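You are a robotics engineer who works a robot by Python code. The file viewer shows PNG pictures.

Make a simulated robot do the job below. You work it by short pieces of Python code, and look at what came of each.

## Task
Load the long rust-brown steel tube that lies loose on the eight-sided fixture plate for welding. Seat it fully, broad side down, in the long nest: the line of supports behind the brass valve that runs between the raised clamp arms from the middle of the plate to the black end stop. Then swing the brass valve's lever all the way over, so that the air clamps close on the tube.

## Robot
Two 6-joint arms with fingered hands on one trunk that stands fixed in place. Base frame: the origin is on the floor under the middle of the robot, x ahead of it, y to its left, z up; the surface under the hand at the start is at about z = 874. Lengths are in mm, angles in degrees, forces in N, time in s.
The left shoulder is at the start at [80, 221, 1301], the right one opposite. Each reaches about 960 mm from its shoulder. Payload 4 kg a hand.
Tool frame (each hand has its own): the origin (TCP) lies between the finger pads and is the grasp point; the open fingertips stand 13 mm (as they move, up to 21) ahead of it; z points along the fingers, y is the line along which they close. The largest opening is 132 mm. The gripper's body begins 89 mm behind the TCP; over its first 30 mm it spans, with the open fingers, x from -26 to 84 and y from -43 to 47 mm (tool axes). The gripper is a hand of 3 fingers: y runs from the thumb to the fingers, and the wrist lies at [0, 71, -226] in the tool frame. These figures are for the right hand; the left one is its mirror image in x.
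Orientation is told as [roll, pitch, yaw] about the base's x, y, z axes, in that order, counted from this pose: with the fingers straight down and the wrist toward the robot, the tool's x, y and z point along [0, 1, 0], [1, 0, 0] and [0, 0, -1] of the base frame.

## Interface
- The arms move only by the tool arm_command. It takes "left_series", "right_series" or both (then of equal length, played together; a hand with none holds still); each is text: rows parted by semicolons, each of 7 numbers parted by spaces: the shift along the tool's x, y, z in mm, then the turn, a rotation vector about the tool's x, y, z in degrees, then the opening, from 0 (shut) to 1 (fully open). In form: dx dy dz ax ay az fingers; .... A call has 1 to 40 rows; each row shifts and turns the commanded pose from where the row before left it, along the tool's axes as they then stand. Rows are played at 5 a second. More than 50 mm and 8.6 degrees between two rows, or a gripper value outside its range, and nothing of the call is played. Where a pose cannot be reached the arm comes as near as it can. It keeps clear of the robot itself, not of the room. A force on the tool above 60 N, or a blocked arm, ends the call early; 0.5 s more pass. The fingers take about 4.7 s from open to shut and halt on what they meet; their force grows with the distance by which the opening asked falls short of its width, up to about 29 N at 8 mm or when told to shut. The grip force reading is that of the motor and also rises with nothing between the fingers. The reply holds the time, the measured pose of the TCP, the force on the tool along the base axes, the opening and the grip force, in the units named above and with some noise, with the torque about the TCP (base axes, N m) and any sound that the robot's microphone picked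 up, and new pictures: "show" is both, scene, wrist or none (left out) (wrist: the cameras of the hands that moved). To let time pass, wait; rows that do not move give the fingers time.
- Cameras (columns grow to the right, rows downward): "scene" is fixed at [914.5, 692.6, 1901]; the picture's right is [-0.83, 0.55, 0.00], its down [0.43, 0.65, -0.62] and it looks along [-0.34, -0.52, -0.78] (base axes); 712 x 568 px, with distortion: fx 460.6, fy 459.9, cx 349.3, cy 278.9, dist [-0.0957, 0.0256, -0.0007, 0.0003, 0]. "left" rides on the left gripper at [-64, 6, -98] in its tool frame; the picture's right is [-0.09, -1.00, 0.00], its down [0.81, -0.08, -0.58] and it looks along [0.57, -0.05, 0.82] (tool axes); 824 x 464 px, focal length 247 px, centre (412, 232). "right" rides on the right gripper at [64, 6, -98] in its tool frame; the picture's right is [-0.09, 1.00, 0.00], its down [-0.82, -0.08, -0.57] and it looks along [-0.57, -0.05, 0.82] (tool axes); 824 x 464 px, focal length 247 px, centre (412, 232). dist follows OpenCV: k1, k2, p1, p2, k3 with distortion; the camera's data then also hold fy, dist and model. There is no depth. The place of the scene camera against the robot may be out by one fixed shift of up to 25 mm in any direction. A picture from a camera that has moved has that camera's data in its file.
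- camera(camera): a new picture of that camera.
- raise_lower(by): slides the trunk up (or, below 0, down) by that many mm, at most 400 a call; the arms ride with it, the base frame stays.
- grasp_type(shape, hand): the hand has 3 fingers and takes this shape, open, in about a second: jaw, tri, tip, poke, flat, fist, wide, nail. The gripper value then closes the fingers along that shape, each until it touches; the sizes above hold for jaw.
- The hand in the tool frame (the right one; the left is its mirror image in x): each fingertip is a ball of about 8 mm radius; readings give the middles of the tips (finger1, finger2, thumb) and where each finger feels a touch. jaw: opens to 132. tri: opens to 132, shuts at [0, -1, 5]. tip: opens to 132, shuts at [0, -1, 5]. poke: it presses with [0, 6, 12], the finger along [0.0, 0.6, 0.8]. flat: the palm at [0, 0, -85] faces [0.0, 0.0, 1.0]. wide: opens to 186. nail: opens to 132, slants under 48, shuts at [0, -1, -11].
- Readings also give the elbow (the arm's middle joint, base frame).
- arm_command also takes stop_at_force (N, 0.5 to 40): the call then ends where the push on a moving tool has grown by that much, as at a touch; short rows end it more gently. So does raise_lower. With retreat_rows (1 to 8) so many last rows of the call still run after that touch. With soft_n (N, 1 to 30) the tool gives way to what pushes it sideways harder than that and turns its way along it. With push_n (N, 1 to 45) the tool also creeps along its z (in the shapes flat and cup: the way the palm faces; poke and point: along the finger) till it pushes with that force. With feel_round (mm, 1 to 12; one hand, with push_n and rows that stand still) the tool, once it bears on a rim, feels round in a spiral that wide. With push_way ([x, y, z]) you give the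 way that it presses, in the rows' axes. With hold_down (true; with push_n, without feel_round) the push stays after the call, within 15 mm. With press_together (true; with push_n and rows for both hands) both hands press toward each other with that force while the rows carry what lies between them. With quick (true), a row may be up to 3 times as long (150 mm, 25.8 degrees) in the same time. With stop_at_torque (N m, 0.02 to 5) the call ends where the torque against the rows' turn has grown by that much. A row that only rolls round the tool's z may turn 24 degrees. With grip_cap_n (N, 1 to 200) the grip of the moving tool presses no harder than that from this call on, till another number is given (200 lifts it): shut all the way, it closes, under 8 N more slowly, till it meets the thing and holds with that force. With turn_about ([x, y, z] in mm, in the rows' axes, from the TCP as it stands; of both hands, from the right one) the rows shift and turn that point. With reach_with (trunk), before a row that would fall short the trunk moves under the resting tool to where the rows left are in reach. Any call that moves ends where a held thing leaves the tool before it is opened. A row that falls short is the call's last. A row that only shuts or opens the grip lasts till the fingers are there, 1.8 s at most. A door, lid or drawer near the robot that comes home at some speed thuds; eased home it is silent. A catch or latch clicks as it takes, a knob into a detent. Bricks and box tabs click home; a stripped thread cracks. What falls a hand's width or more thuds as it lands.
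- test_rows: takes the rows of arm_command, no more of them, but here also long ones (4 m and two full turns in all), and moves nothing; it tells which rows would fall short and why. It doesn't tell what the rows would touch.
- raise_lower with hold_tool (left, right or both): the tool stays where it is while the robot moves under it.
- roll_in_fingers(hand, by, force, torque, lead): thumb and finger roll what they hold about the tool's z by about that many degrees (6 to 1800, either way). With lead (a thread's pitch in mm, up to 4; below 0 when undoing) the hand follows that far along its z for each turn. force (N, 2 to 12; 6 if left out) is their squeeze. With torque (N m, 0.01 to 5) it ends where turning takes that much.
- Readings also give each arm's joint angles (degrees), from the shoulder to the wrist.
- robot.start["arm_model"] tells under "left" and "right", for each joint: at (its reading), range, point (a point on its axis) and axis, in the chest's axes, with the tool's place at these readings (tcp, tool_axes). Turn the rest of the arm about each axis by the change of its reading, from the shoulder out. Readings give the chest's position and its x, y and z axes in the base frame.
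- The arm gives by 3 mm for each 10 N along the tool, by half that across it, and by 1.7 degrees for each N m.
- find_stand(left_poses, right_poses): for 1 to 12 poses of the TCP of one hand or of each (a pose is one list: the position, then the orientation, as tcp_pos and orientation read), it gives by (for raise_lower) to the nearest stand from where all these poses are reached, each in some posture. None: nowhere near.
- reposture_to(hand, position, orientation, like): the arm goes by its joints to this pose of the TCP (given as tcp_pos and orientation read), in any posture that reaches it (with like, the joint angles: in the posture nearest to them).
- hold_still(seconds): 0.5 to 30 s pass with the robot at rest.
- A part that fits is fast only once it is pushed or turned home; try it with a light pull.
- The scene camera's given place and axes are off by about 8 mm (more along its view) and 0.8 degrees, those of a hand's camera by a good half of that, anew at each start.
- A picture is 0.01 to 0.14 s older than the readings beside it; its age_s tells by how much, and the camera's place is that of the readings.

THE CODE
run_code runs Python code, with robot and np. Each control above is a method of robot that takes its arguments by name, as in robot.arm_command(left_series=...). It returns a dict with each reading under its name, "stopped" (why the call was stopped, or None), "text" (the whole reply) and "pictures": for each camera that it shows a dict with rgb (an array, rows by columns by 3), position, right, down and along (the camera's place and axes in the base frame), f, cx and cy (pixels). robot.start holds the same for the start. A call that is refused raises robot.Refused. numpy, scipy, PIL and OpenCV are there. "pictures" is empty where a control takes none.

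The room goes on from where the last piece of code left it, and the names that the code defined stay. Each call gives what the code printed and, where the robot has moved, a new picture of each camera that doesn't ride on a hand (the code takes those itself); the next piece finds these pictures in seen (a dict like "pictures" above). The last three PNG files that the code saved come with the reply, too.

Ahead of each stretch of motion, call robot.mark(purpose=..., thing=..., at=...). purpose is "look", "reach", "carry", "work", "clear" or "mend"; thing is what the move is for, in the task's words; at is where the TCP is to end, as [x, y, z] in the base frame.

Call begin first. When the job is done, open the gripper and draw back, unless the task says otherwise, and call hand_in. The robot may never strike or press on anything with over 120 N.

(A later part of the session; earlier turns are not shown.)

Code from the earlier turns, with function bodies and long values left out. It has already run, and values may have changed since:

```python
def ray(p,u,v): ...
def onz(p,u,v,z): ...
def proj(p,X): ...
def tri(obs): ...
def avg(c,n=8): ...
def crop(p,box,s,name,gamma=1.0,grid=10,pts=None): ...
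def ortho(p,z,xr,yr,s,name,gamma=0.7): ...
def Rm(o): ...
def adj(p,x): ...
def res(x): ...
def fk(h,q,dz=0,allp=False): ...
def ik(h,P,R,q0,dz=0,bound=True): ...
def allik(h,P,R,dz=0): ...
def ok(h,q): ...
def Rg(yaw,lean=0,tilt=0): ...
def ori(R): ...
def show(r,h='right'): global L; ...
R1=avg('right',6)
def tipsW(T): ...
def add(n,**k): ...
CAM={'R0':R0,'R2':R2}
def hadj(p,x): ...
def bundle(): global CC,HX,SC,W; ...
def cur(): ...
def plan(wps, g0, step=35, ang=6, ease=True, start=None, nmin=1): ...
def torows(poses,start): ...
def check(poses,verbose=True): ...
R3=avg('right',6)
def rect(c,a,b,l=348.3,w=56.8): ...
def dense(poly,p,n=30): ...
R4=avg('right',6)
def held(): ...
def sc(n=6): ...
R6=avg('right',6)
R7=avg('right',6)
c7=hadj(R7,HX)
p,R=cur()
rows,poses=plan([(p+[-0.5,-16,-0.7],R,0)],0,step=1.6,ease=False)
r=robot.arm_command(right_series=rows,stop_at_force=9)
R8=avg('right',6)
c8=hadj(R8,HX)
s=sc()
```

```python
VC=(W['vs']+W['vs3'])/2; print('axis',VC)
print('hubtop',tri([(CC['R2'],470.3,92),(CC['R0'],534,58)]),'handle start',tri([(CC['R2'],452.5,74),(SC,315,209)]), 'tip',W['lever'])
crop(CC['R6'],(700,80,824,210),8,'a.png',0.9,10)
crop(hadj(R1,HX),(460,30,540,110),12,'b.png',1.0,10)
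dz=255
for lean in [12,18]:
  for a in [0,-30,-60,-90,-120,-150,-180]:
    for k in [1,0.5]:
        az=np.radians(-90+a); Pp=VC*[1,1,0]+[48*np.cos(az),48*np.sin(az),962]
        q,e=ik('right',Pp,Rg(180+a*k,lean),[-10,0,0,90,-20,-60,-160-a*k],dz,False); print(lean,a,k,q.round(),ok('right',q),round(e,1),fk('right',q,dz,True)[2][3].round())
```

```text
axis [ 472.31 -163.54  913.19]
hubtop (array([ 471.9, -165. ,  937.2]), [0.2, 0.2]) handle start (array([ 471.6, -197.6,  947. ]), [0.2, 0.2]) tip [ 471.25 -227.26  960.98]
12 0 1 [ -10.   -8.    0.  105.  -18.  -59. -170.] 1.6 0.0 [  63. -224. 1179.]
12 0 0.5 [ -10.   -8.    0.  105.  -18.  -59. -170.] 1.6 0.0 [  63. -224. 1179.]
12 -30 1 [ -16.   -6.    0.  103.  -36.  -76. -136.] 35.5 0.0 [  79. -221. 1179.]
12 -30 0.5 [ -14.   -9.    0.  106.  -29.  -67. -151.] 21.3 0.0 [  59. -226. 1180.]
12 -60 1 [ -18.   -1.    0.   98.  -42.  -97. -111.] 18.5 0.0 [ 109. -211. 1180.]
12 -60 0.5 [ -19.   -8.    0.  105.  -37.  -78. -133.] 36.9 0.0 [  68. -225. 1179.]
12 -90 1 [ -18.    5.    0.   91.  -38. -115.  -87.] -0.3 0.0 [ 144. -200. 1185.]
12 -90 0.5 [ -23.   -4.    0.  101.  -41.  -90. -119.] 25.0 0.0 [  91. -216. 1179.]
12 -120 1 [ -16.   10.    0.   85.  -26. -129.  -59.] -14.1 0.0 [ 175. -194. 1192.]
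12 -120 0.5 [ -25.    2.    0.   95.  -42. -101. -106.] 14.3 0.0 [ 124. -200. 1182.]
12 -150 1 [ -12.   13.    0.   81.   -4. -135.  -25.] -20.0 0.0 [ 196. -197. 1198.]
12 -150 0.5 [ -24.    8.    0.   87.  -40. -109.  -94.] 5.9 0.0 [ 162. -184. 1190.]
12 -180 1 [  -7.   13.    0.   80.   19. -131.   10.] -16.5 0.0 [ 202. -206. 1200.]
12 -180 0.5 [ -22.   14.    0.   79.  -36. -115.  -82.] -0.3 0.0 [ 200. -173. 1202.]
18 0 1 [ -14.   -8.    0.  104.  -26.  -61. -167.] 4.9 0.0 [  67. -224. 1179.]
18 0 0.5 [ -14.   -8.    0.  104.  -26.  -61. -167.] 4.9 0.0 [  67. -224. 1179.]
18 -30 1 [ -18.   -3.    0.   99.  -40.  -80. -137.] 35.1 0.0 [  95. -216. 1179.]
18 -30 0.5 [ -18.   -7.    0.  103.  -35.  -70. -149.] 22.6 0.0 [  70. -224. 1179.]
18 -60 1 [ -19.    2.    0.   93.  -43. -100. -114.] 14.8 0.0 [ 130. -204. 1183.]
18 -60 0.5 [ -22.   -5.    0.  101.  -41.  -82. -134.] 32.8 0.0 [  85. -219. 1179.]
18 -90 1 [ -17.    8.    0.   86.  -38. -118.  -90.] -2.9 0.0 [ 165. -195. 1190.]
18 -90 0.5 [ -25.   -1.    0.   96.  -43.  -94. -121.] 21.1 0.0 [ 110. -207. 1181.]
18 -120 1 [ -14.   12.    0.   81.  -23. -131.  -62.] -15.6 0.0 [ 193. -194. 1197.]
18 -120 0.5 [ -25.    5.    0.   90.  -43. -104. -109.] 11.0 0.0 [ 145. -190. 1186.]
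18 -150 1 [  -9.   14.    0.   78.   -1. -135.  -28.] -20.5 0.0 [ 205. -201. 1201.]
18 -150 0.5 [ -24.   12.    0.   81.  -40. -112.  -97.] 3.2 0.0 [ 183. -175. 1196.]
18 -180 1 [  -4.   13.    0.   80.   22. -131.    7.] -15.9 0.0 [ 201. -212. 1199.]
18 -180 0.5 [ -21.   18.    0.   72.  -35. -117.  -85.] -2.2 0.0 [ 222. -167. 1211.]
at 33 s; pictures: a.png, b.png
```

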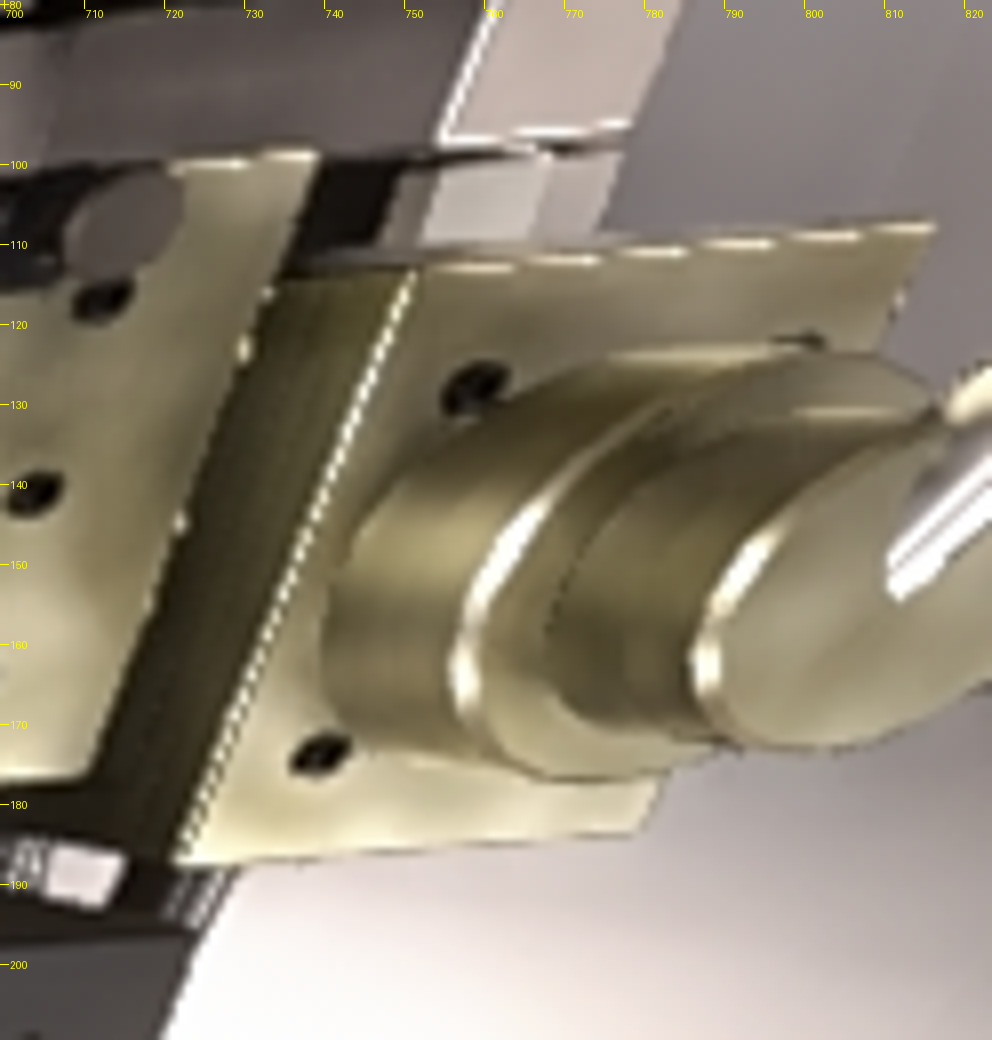

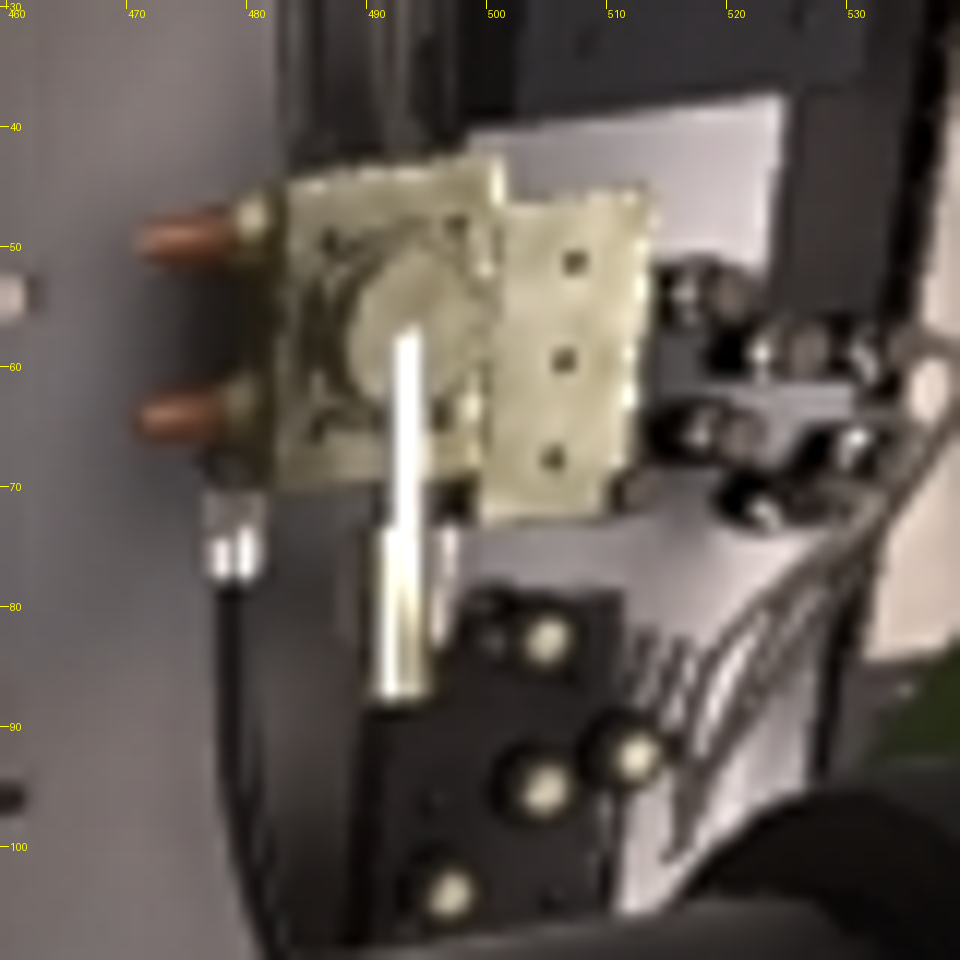

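```python
p,R=cur()
robot.mark(purpose='clear',thing='long rust-brown steel tube',at=[743,-179,1030])
rows=torows([(p+[0,0,-1.5],R,0),(p+[0,0,-3],R,0),(p+[0,0,-3],R,0.55),(p+[0,0,-3],R,0.55)],(p,R))
r=robot.arm_command(right_series=rows); show(r)
R9=avg('right',4); c9=hadj(R9,HX); crop(c9,(0,0,824,464),2,'a.png',0.9,50)
p,R=cur()
RV=Rg(172,15)
wps=[(p+[0,1,30],Rg(179.5,12),0.55),((700,-183,1042),Rg(174,13),0.5),((560,-202,1040),Rg(170,15),0.36),((474,-211,1005),RV,0.27)]
rows,poses=plan(wps,0.55,step=28); print(check(poses)); print(robot.test_rows(right_series=rows)['text'])
```

```text
t 35.9 stopped None
  right_tcp_pos [739.5, -180.5, 973.2]
  right_orientation [12.0, -0.2, -179.9]
  right_ft_force [-14.1, -1.3, 5.5]
  right_mean force [-12.04, 0.15, 3.93]
  right_moment [0.02, -0.05, 0.0]
  right_finger_gap 70.2
  right_grasp_force 0.2
  right_shape jaw
  right_fingertips [[12.1, 43.5, 4.8], [-12.6, 43.5, 4.7], [-0.2, -43.2, 4.4]]
  right_touch [None, None, [-4.5, -48.2, 11.2]]
  right_joint angles [-8.3, 38.3, 0.0, 42.6, -21.2, -43.6, -165.7]
  right_elbow [339.6, -181.7, 1286.0]
  right joints allow a turn about the tool's z of [30.0, 0.0]
  chest position [1.7, 2.2, 1555.6]
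[ 740. -180.  983.] [  12.   -0. -180.] 0.55 [  -9.   38.    0.   45.  -21.  -46. -166.] 5.6 0.0
[ 740. -180. 1001.] [ 12.  -0. 180.] 0.55 [  -9.   37.    0.   49.  -20.  -49. -167.] 4.6 0.0
[ 728. -180. 1025.] [ 12.  -0. 177.] 0.54 [  -9.   35.    0.   58.  -21.  -56. -167.] 5.2 0.0
[ 704. -183. 1041.] [ 13.  -0. 174.] 0.5 [ -10.   31.    0.   67.  -22.  -62. -165.] 6.8 0.0
[ 681. -185. 1042.] [ 13.   0. 173.] 0.48 [ -10.   27.    0.   73.  -23.  -65. -165.] 7.4 0.0
[ 656. -189. 1042.] [ 14.   0. 172.] 0.45 [ -11.   23.    0.   80.  -24.  -68. -164.] 7.8 0.0
[ 628. -193. 1041.] [ 14.  -0. 171.] 0.43 [ -11.   19.    0.   86.  -25.  -70. -164.] 8.0 0.0
[ 601. -197. 1041.] [ 15.  -0. 170.] 0.4 [ -11.   15.    0.   91.  -26.  -72. -164.] 8.1 0.0
[ 574. -200. 1040.] [ 15.   0. 170.] 0.37 [ -12.   10.    0.   97.  -26.  -74. -164.] 8.1 0.0
[ 548. -203. 1039.] [ 15.  -0. 170.] 0.35 [ -12.    7.    0.  101.  -26.  -74. -164.] 8.0 0.0
[ 523. -206. 1031.] [ 15.  -0. 170.] 0.32 [ -12.    3.    0.  105.  -26.  -74. -164.] 8.2 0.0
[ 499. -209. 1019.] [ 15.  -0. 171.] 0.3 [ -13.   -1.    0.  107.  -26.  -73. -163.] 8.6 0.0
[ 482. -210. 1010.] [ 15.  -0. 172.] 0.28 [ -13.   -4.    0.  109.  -26.  -71. -163.] 9.0 0.0
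[ 474. -211. 1005.] [ 15.  -0. 172.] 0.27 [ -13.   -6.    0.  109.  -26.  -70. -163.] 9.2 0.0
4.6
every row is in reach
right fingertips at the last pose, as now bent (base frame): [[433.0, -219.0, 999.0], [436.0, -196.0, 993.0], [520.0, -219.0, 997.0]]
at 36 s; pictures: scene, a.png
```

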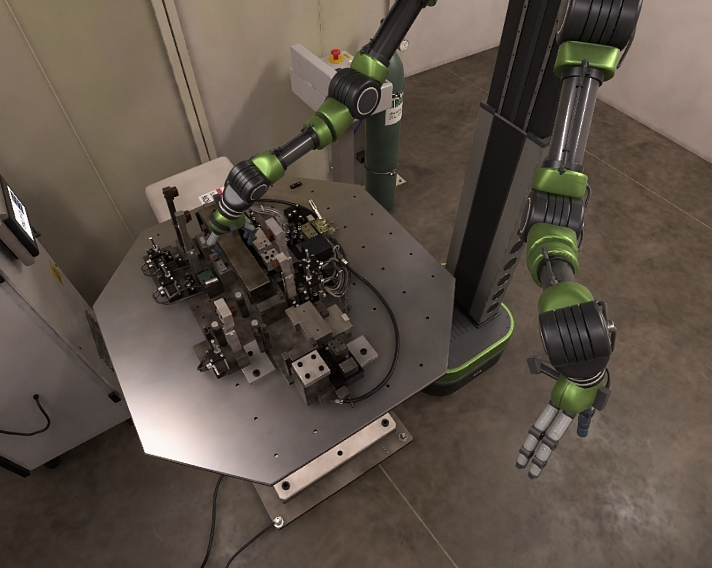

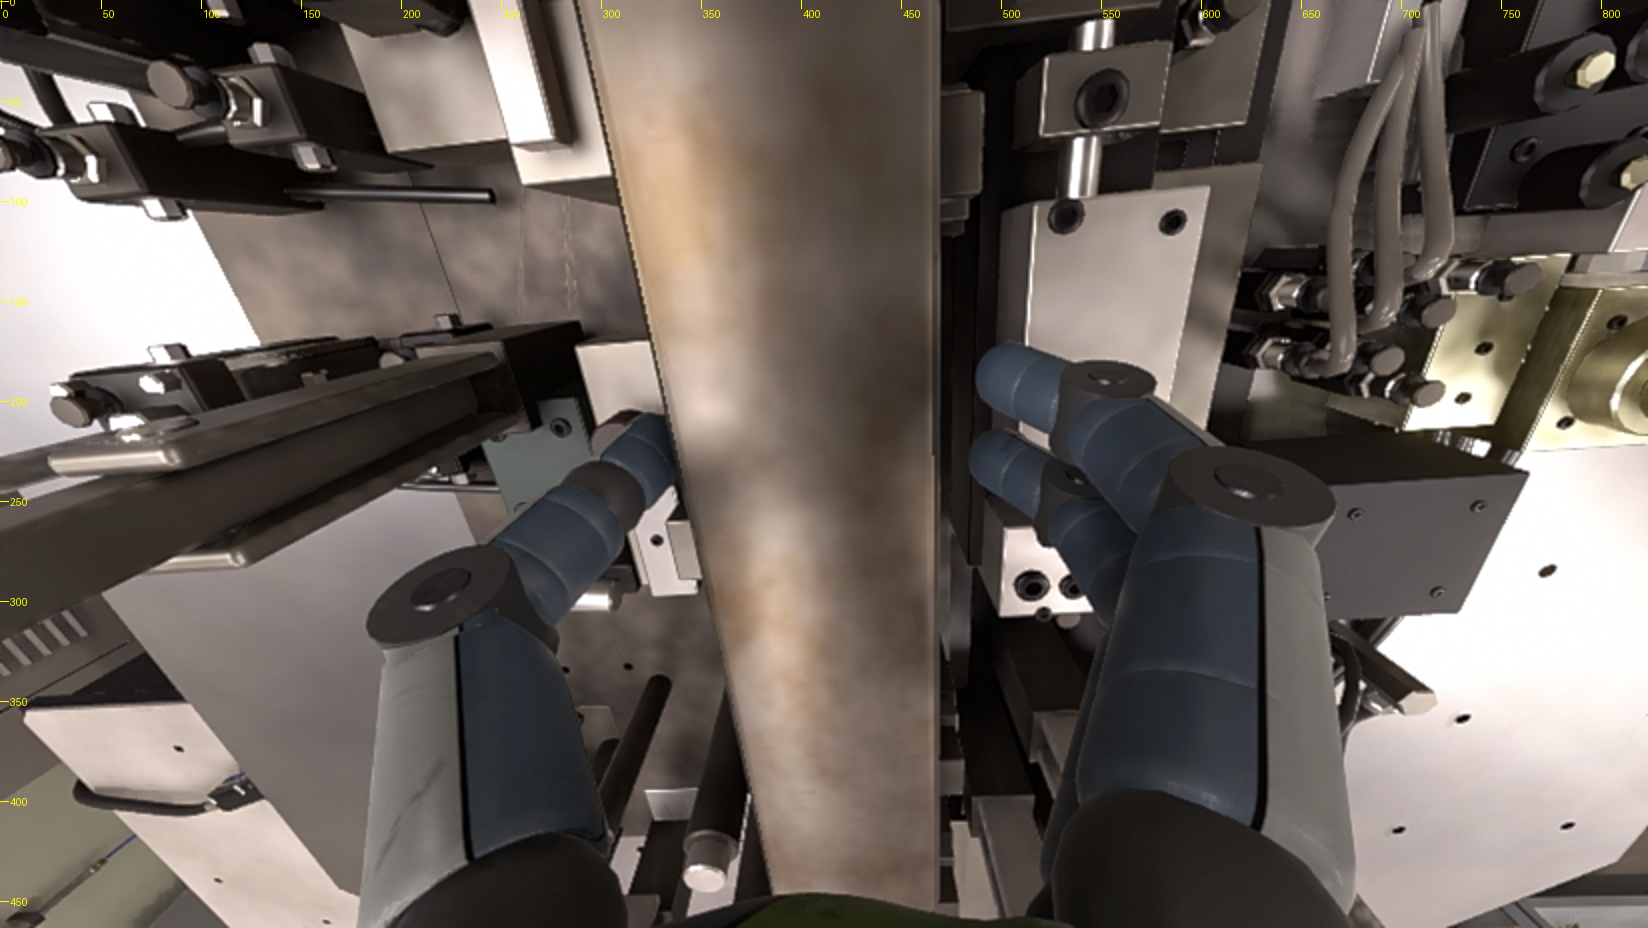

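```python
p,R=cur(); ps=np.array([743,-180.3,972.5])
wps=[((741,-179.5,1003),Rg(179.5,12),0.55),((700,-183,1042),Rg(174,13),0.5),((560,-202,1040),Rg(170,15),0.36),((474,-211,1005),RV,0.27)]
rows,poses=plan(wps,0.55,step=26,start=(ps,R))
robot.mark(purpose='reach',thing="brass valve's lever",at=[470,-212,959])
r=robot.arm_command(right_series=rows); show(r)
R10=avg('right',6); c10=hadj(R10,HX); crop(c10,(0,0,824,464),2,'a.png',0.9,50,pts=[[W['lever']],[VC+[0,0,24]],[W['vs']],[W['vs3']],[np.array([471.6,-197.6,947])]])
S4=sc(12); TN=rect(np.array([743,-180.5,981]),np.array([0,1,0]),np.array([1,0,0]))
crop(S4,(170,180,310,320),8,'b.png',0.6,pts=dense(TN,S4))
```

```text
t 40.1 stopped None
  right_tcp_pos [472.7, -212.0, 1001.9]
  right_orientation [14.8, 0.1, 172.1]
  right_ft_force [-1.8, -0.3, 0.5]
  right_moment [-0.02, 0.01, -0.02]
  right_finger_gap 35.8
  right_grasp_force 0.0
  right_shape jaw
  right_fingertips [[12.2, 25.2, 5.2], [-12.0, 26.6, 5.0], [0.3, -26.9, 4.4]]
  right_joint angles [-12.6, -6.4, 0.0, 109.7, -25.8, -69.4, -163.1]
  right_elbow [77.0, -221.1, 1177.0]
  right joints allow a turn about the tool's z of [80.0, 0.0]
  chest position [3.1, 2.3, 1556.8]
at 40 s; pictures: scene, a.png, b.png
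```

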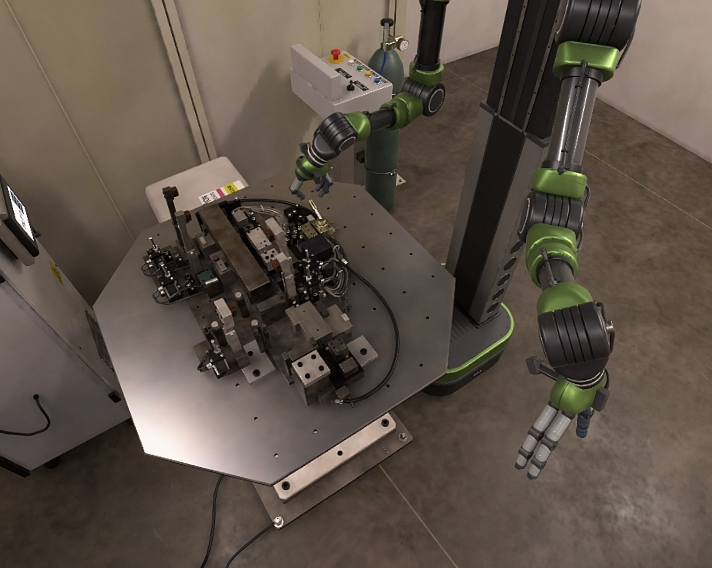

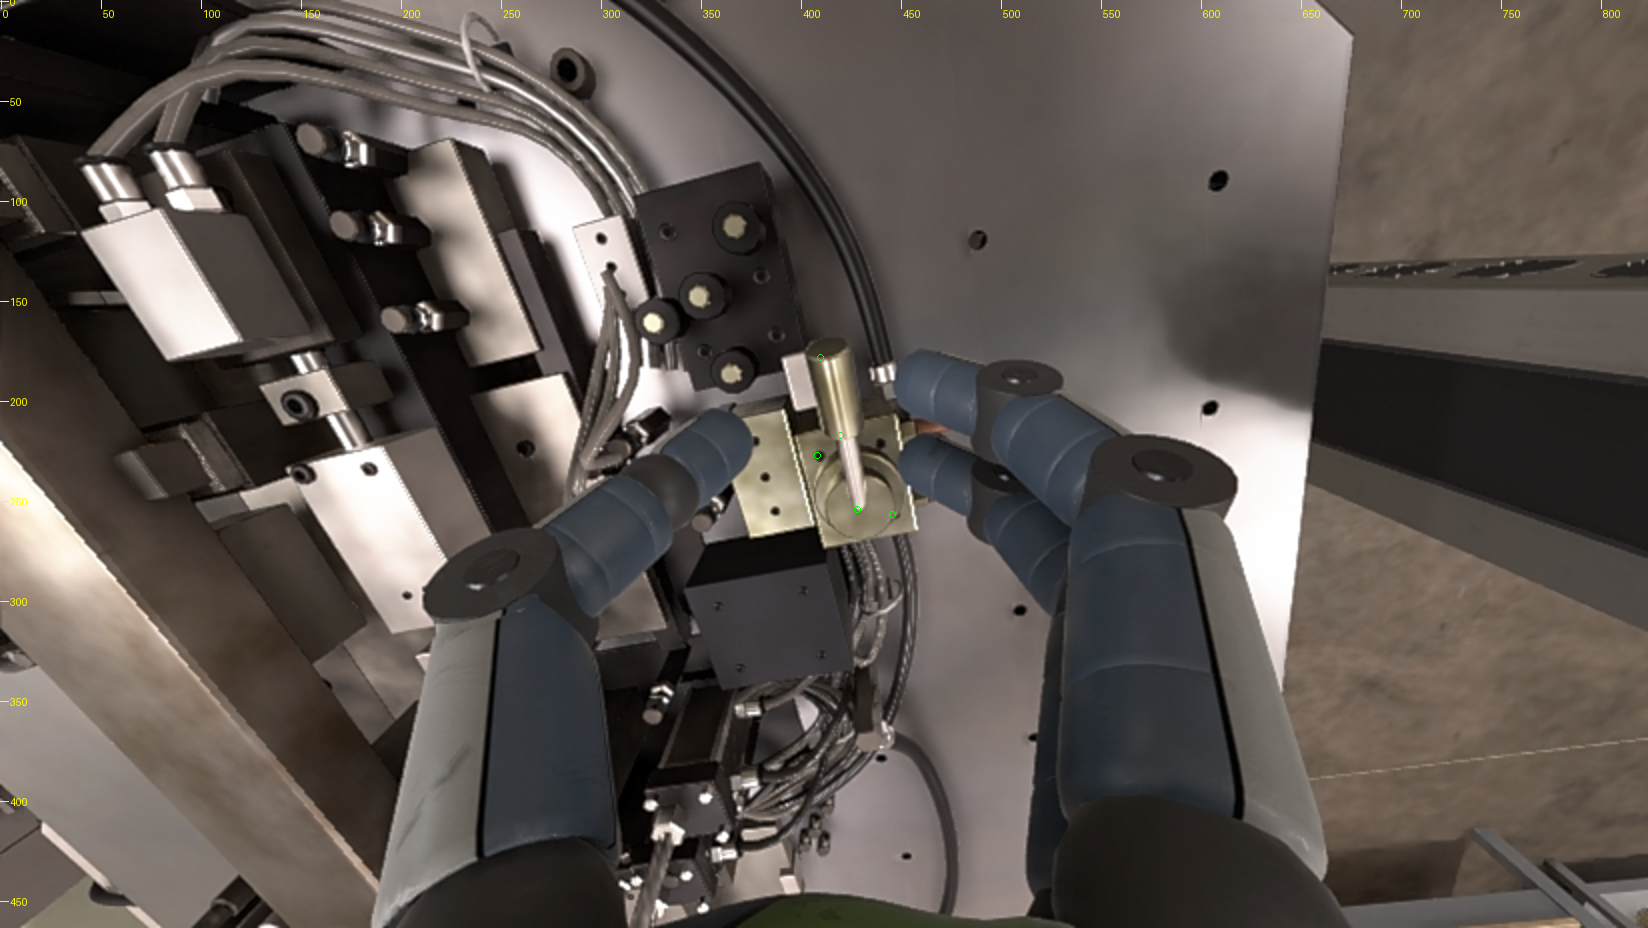

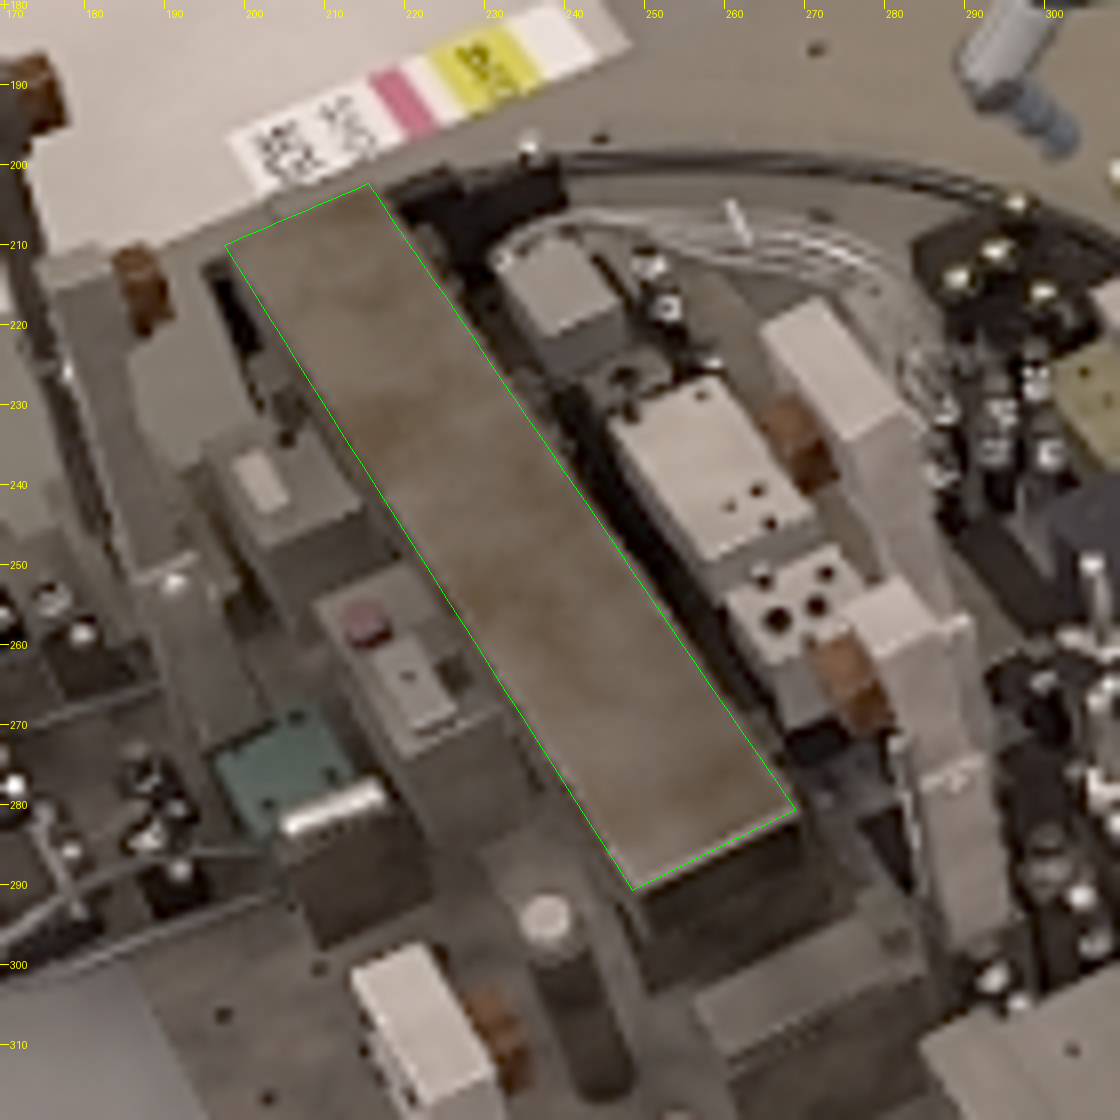

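```python
crop(c10,(370,150,480,290),7,'a.png',0.9,10)
crop(S4,(295,185,345,240),18,'b.png',0.9,5)
print(tri([(c10,412.5,173),(SC,309.7,199.8),(CC['R2'],435,55)]),tri([(c10,421.5,213),(SC,315,209)]),tri([(c10,428.5,253),(CC['R2'],470.3,92),(CC['R6'],811.5,152)]))
```

```text
(array([ 470.1, -228.7,  958.8]), [1.5, 0.5, 1.7]) (array([ 470.1, -199.7,  944.6]), [0.2, 0.2]) (array([ 472. , -164.2,  935.7]), [0.4, 0.4, 0.2])
at 40 s; pictures: a.png, b.png
```

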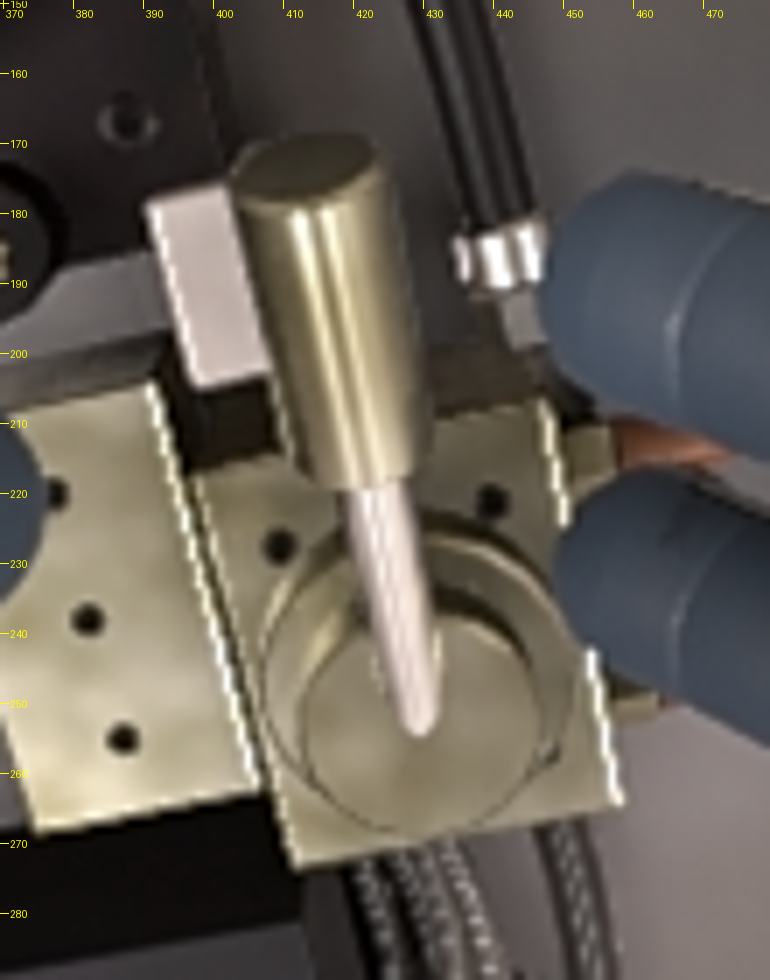

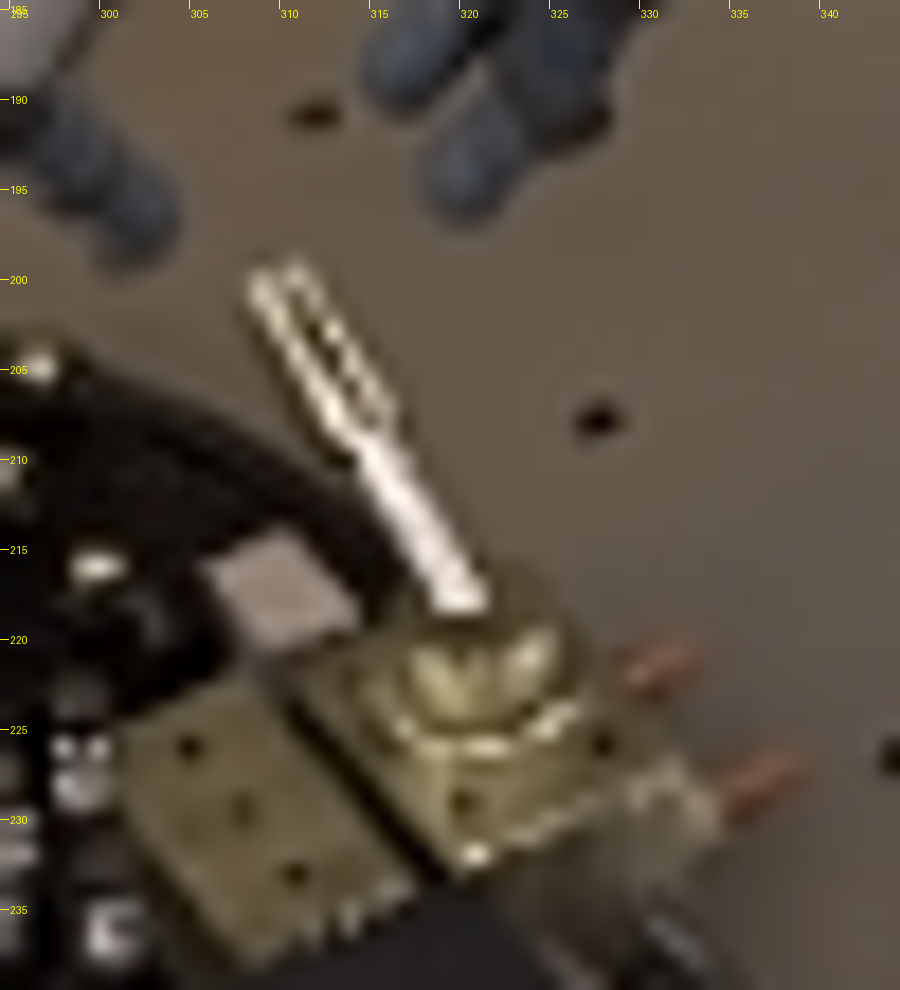

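```python
AX=np.array([472,-163.7,0]); TH=np.array([0.3,-26.5,4.4])
def vpose(a,off=15,up=0):
    az=np.radians(-91.5-a); er=np.array([np.cos(az),np.sin(az),0]); eb=np.array([-np.sin(az),np.cos(az),0])
    R=Rg(172-0.58*a,15); T=AX+52*er+off*eb+[0,0,952+up]
    return T-R@TH,R,0.27
rows,poses=plan([vpose(0,20)],0.27,step=15)
robot.mark(purpose='reach',thing="brass valve's lever",at=poses[-1][0].round().tolist())
r=robot.arm_command(right_series=rows); show(r); print(poses[-1][0])
sw=[vpose(0,16)]+[vpose(a) for a in np.arange(4,101,4)]
rows=torows(sw,cur()); print(check(sw,False)); t=robot.test_rows(right_series=rows); print(t['text'])
R11=avg('right',4); c11=hadj(R11,HX); crop(c11,(0,0,824,464),2,'a.png',0.9,50)
```

```text
t 41.8 stopped None
  right_tcp_pos [467.6, -210.9, 956.3]
  right_orientation [15.0, 0.4, 172.3]
  right_ft_force [-0.5, -0.3, -0.7]
  right_moment [0.02, 0.0, 0.01]
  right_finger_gap 35.8
  right_grasp_force 0.1
  right_shape jaw
  right_fingertips [[12.2, 25.2, 5.2], [-12.0, 26.6, 5.0], [0.3, -26.9, 4.4]]
  right_joint angles [-13.4, -8.0, 0.0, 103.5, -28.2, -62.6, -158.5]
  right_elbow [64.8, -225.5, 1179.9]
  right joints allow a turn about the tool's z of [90.0, -10.0]
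  chest position [3.0, 2.3, 1556.8]
[ 464.59 -211.1   956.17]
9.1
every row is in reach
right fingertips at the last pose, as now bent (base frame): [[386.0, -125.0, 954.0], [407.0, -115.0, 948.0], [418.0, -168.0, 952.0]]
at 42 s; pictures: scene, a.png
```

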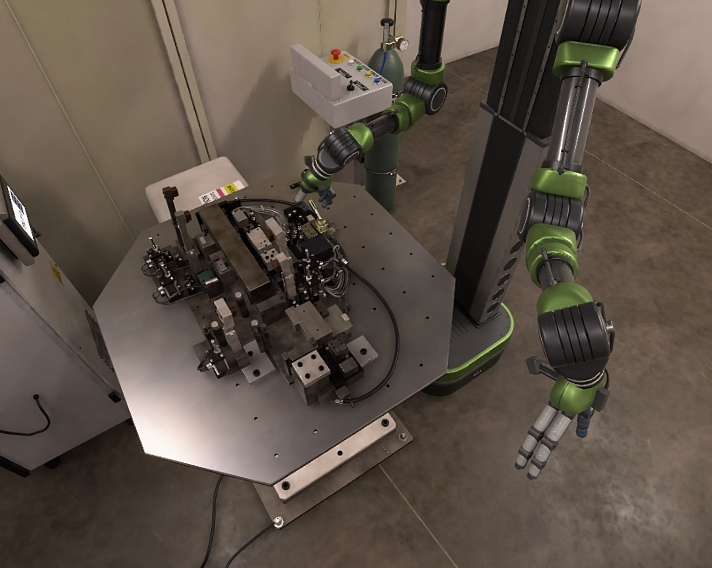

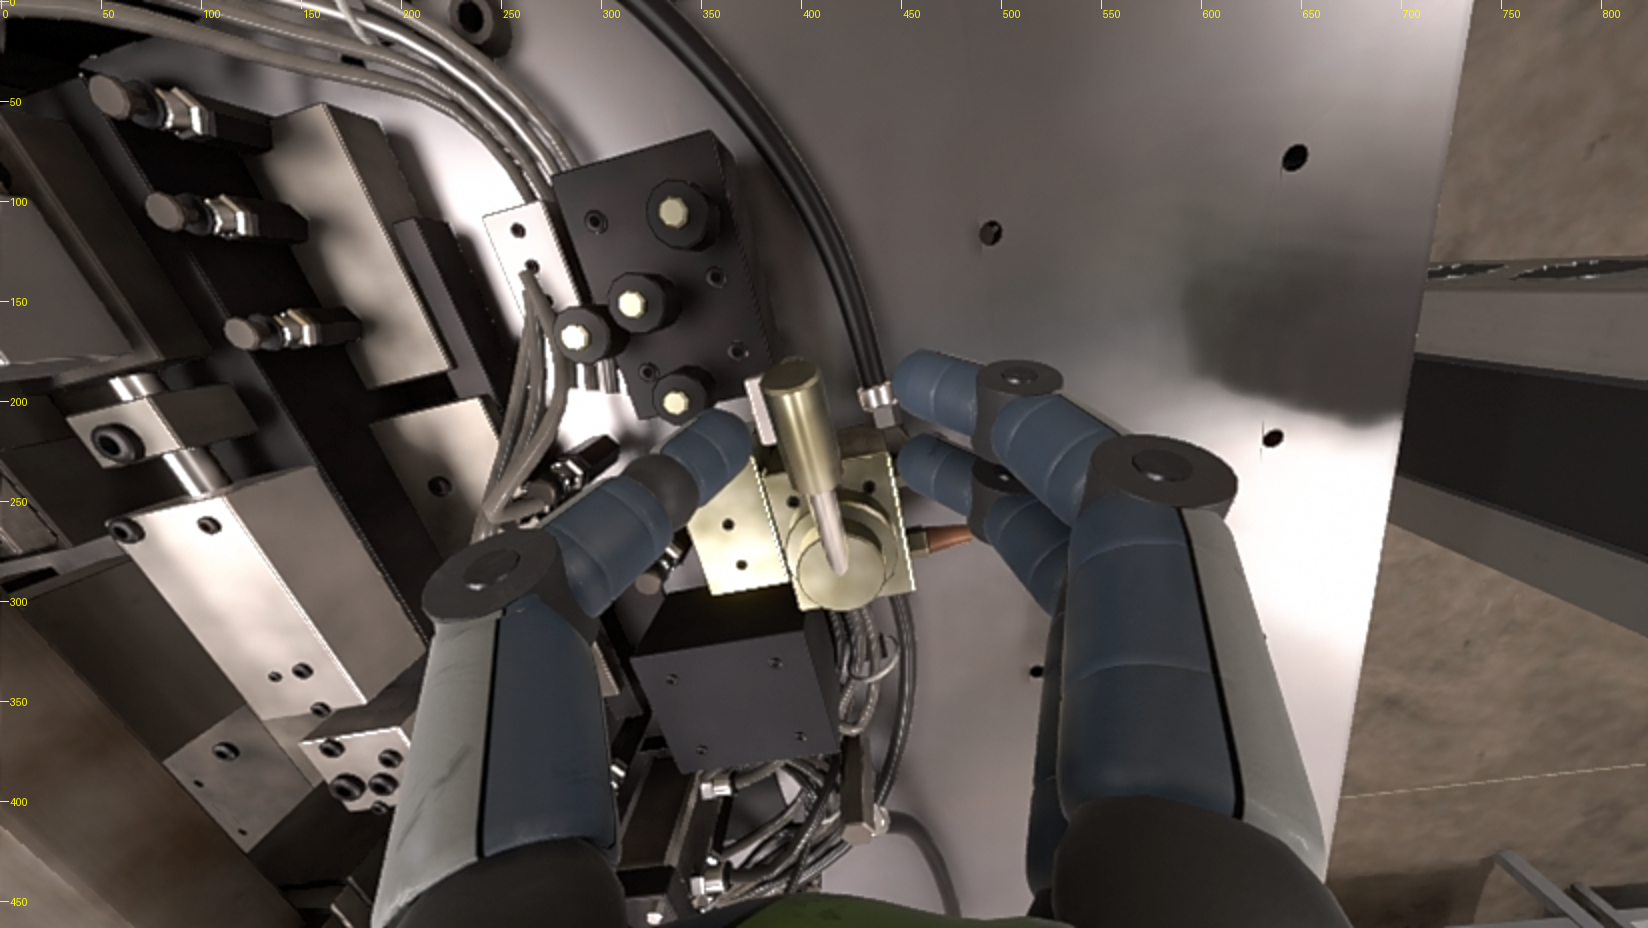

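```python
robot.mark(purpose='work',thing="brass valve's lever",at=vpose(90)[0].round().tolist())
r=robot.arm_command(right_series=rows,stop_at_force=15); show(r); print([l for l in r['text'].split('\n') if not l.startswith(('left','right'))])
R12=avg('right',4); c12=hadj(R12,HX); crop(c12,(0,0,824,464),2,'a.png',0.9,50)
s=sc(); crop(s,(140,150,400,390),5,'b.png',0.65,pts=dense(TN,s))
```

```text
t 43.9 stopped stopped in row 8 (right hand): the force on the tool changed by as much as was asked; the commanded pose now lies on the row's line, as far along as the tool got
  right_tcp_pos [454.6, -205.2, 958.9]
  right_orientation [14.7, 0.4, 162.4]
  right_ft_force [15.1, -1.9, -4.4]
  right_moment [0.05, 0.01, 0.15]
  right_finger_gap 38.2
  right_grasp_force 0.1
  right_shape jaw
  right_fingertips [[12.2, 25.2, 5.2], [-12.0, 26.6, 5.0], [-0.1, -32.7, 5.1]]
  right_touch [None, None, [1.6, -26.9, 6.7]]
  right_joint angles [-15.9, -7.9, 0.0, 103.8, -33.9, -68.9, -147.1]
  right_elbow [69.0, -225.6, 1180.8]
  right joints allow a turn about the tool's z of [80.0, -20.0]
  chest position [6.9, 0.7, 1556.2]
['time_s: 43.9', 'trunk travel left (down, up): [-808.0, 32.0]', 'chest position: [6.9, 0.7, 1556.2]', 'chest axes: [[1.0, -0.0002, -0.004], [0.0002, 1.0, -0.0005], [0.004, 0.0005, 1.0]]', "stopped in row 8 (right hand): the force on the tool changed by as much as was asked; the commanded pose now lies on the row's line, as far along as the tool got"]
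at 44 s; pictures: scene, a.png, b.png
```

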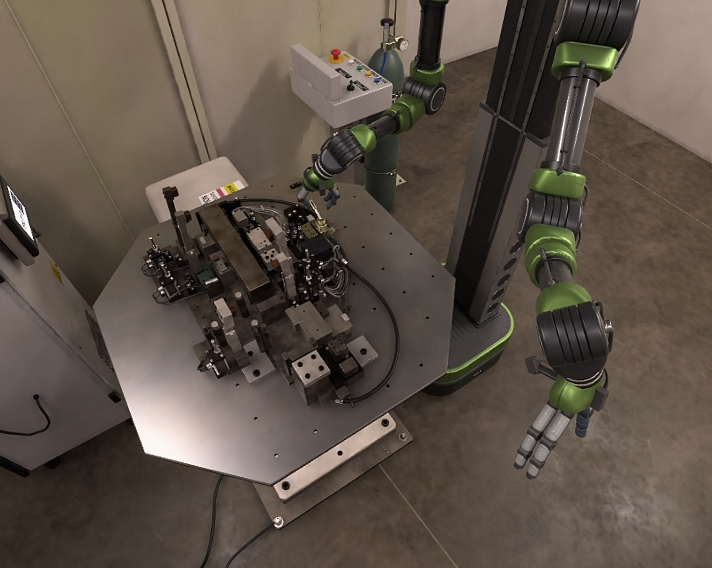

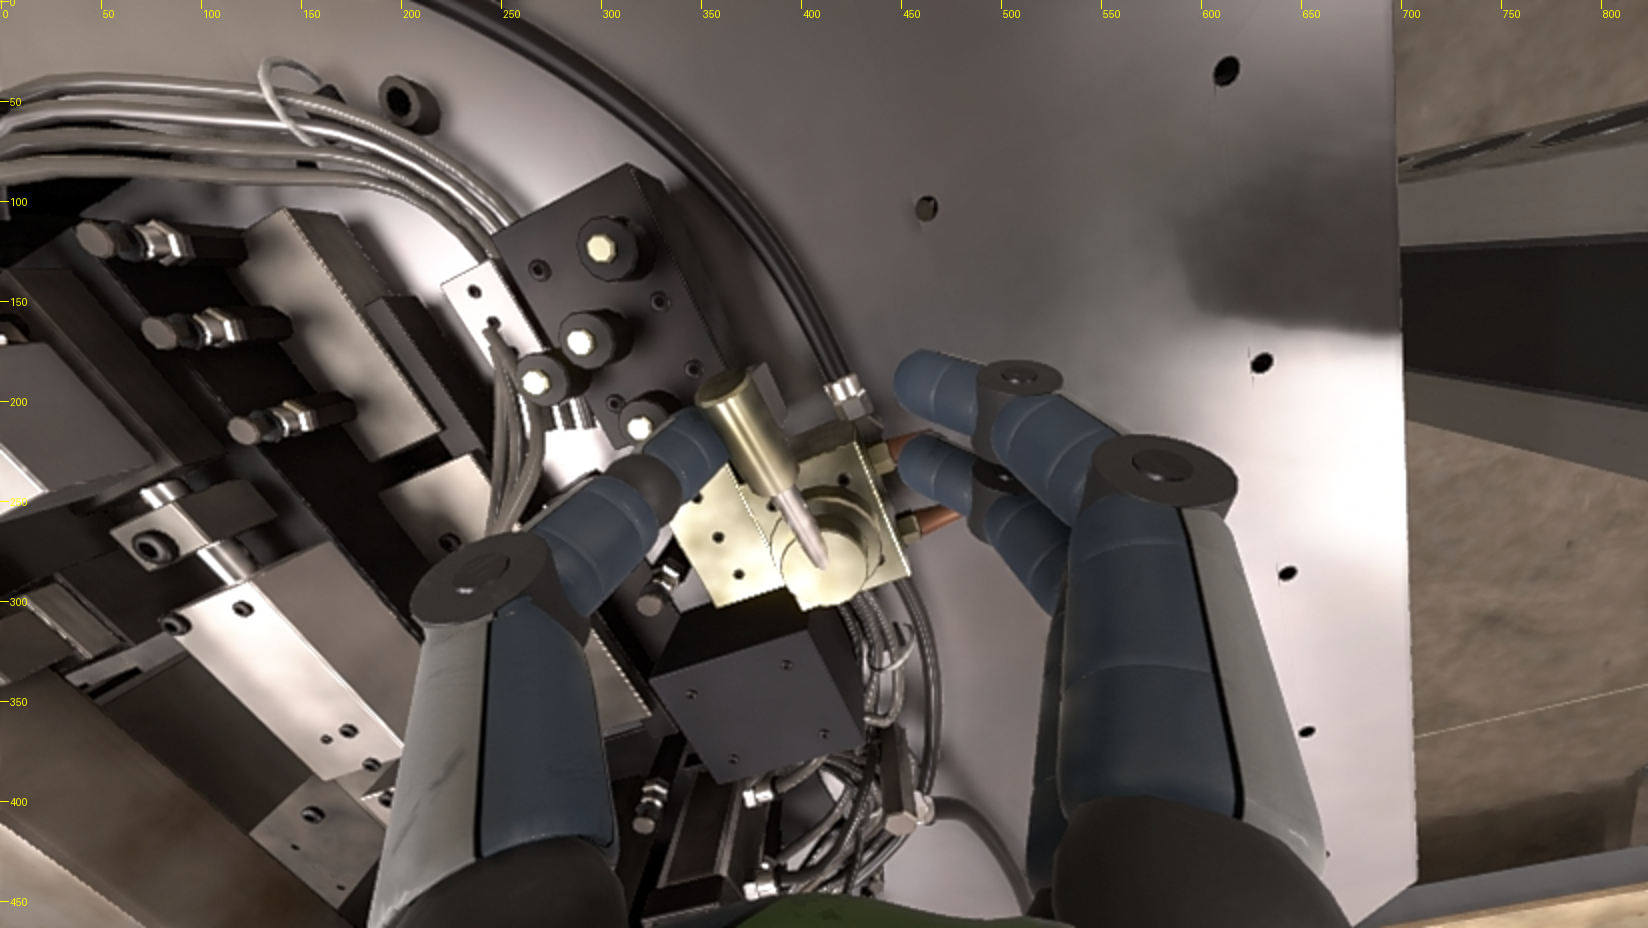

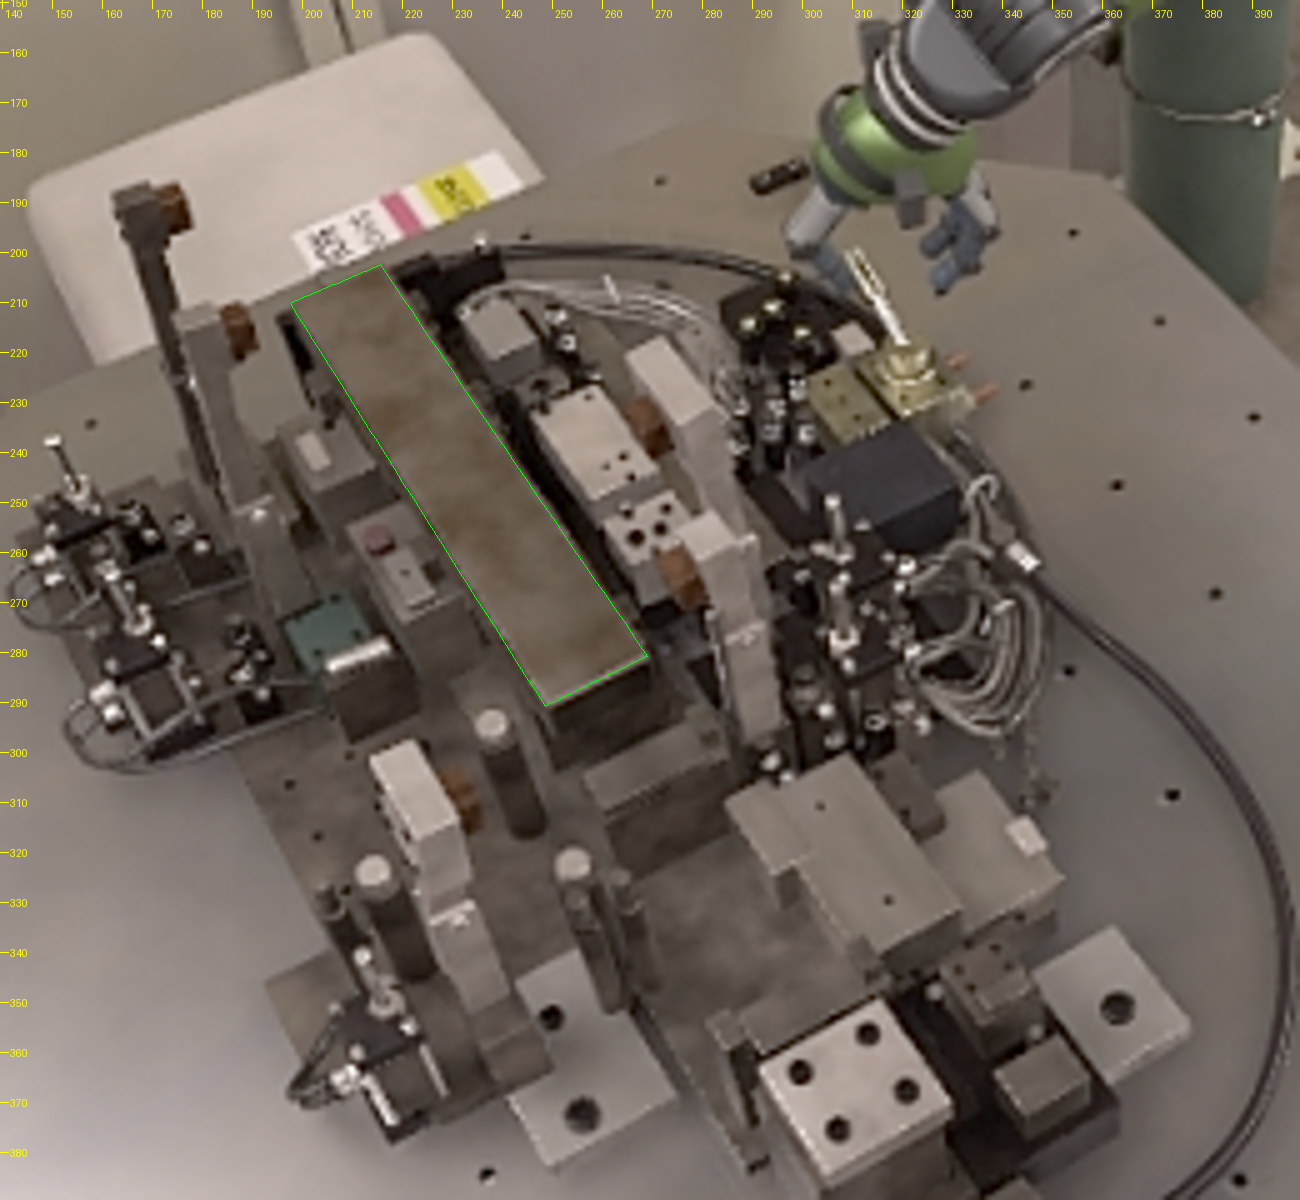

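```python
print('post',tri([(c11,337,200),(SC,299.5,216),(CC['R2'],417,89.3)]))
for a,b in [((714,108),(423.7,113)),((676,159),(435.8,136)),((676,124),(419.5,127.5)),((658,145),(422.8,139.8))]: print('fit',tri([(CC['R6'],*a),(CC['R2'],*b)]))
print('box',tri([(c11,336,339.5),(CC['R6'],649.5,215.7)]),tri([(c11,387,331),(CC['R6'],704,212.5)]))
F2=np.array([-12.0,26.6,5.0])
def wpose(b,off=15,up=0):
    az=np.radians(-91.5+b); er=np.array([np.cos(az),np.sin(az),0]); eb=np.array([-np.sin(az),np.cos(az),0])
    R=Rg(168+min(b,100)*0.11,15); T=AX+52*er-off*eb+[0,0,952.5+up]
    return T-R@F2,R,0.27
_,p0=plan([wpose(0,17)],0.27,step=8,ease=False)
sw=[wpose(b) for b in np.arange(4,109,4)]
check((p0+sw)[::3]); print(robot.test_rows(right_series=torows(p0+sw,cur()))['text'])
print([ (p+R@TH).round() for p,R,g in sw[::4]])
crop(CC['R6'],(580,0,824,270),4,'a.png',0.8,20)
```

```text
post (array([ 511.7, -223.9,  919. ]), [0.3, 0.7, 0.4])
fit (array([ 529.3, -197.7,  919.4]), [0.4, 0.4])
fit (array([ 543.3, -163.9,  918.5]), [0.3, 0.3])
fit (array([ 548.7, -189.8,  915.8]), [1.2, 1.2])
fit (array([ 559.3, -175.9,  918.2]), [0.8, 0.8])
box (array([ 549.4, -117.9,  917.5]), [0.0, 0.0]) (array([ 507.5, -118.1,  918. ]), [0.6, 0.6])
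[ 459. -210.  959.] [ 15.   0. 164.] 0.27 [ -15.   -7.    0.  103.  -33.  -68. -149.] 22.7 0.0
[ 473. -226.  960.] [ 15.   0. 167.] 0.27 [ -11.   -6.    0.  102.  -30.  -65. -156.] 16.2 0.0
[ 487. -232.  960.] [ 15.   0. 169.] 0.27 [ -10.   -4.    0.  100.  -28.  -63. -159.] 12.6 0.0
[ 499. -232.  960.] [ 15.   0. 170.] 0.27 [  -9.   -3.    0.   99.  -27.  -62. -161.] 10.8 0.0
[ 510. -230.  960.] [ 15.   0. 172.] 0.27 [  -9.   -1.    0.   97.  -26.  -62. -163.] 9.4 0.0
[ 521. -226.  960.] [ 15.   0. 173.] 0.27 [  -9.    0.    0.   96.  -25.  -61. -164.] 8.3 0.0
[ 531. -219.  960.] [ 15.   0. 174.] 0.27 [ -10.    2.    0.   94.  -25.  -61. -164.] 7.6 0.0
[ 539. -211.  960.] [ 15.   0. 175.] 0.27 [ -11.    3.    0.   93.  -24.  -60. -165.] 7.2 0.0
[ 546. -201.  960.] [ 15.   0. 177.] 0.27 [ -12.    4.    0.   91.  -24.  -60. -165.] 7.0 0.0
[ 550. -189.  960.] [ 15.   0. 178.] 0.27 [ -13.    5.    0.   90.  -24.  -60. -165.] 7.0 0.0
[ 552. -178.  960.] [ 15.   0. 179.] 0.27 [ -14.    5.    0.   90.  -25.  -60. -164.] 7.5 0.0
every row is in reach
right fingertips at the last pose, as now bent (base frame): [[522.0, -188.0, 957.0], [522.0, -165.0, 951.0], [579.0, -178.0, 954.0]]
[array([ 509., -238.,  956.]), array([ 525., -238.,  956.]), array([ 540., -234.,  956.]), array([ 554., -226.,  956.]), array([ 566., -214.,  956.]), array([ 574., -200.,  956.]), array([ 579., -183.,  956.])]
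at 44 s; pictures: scene, a.png
```

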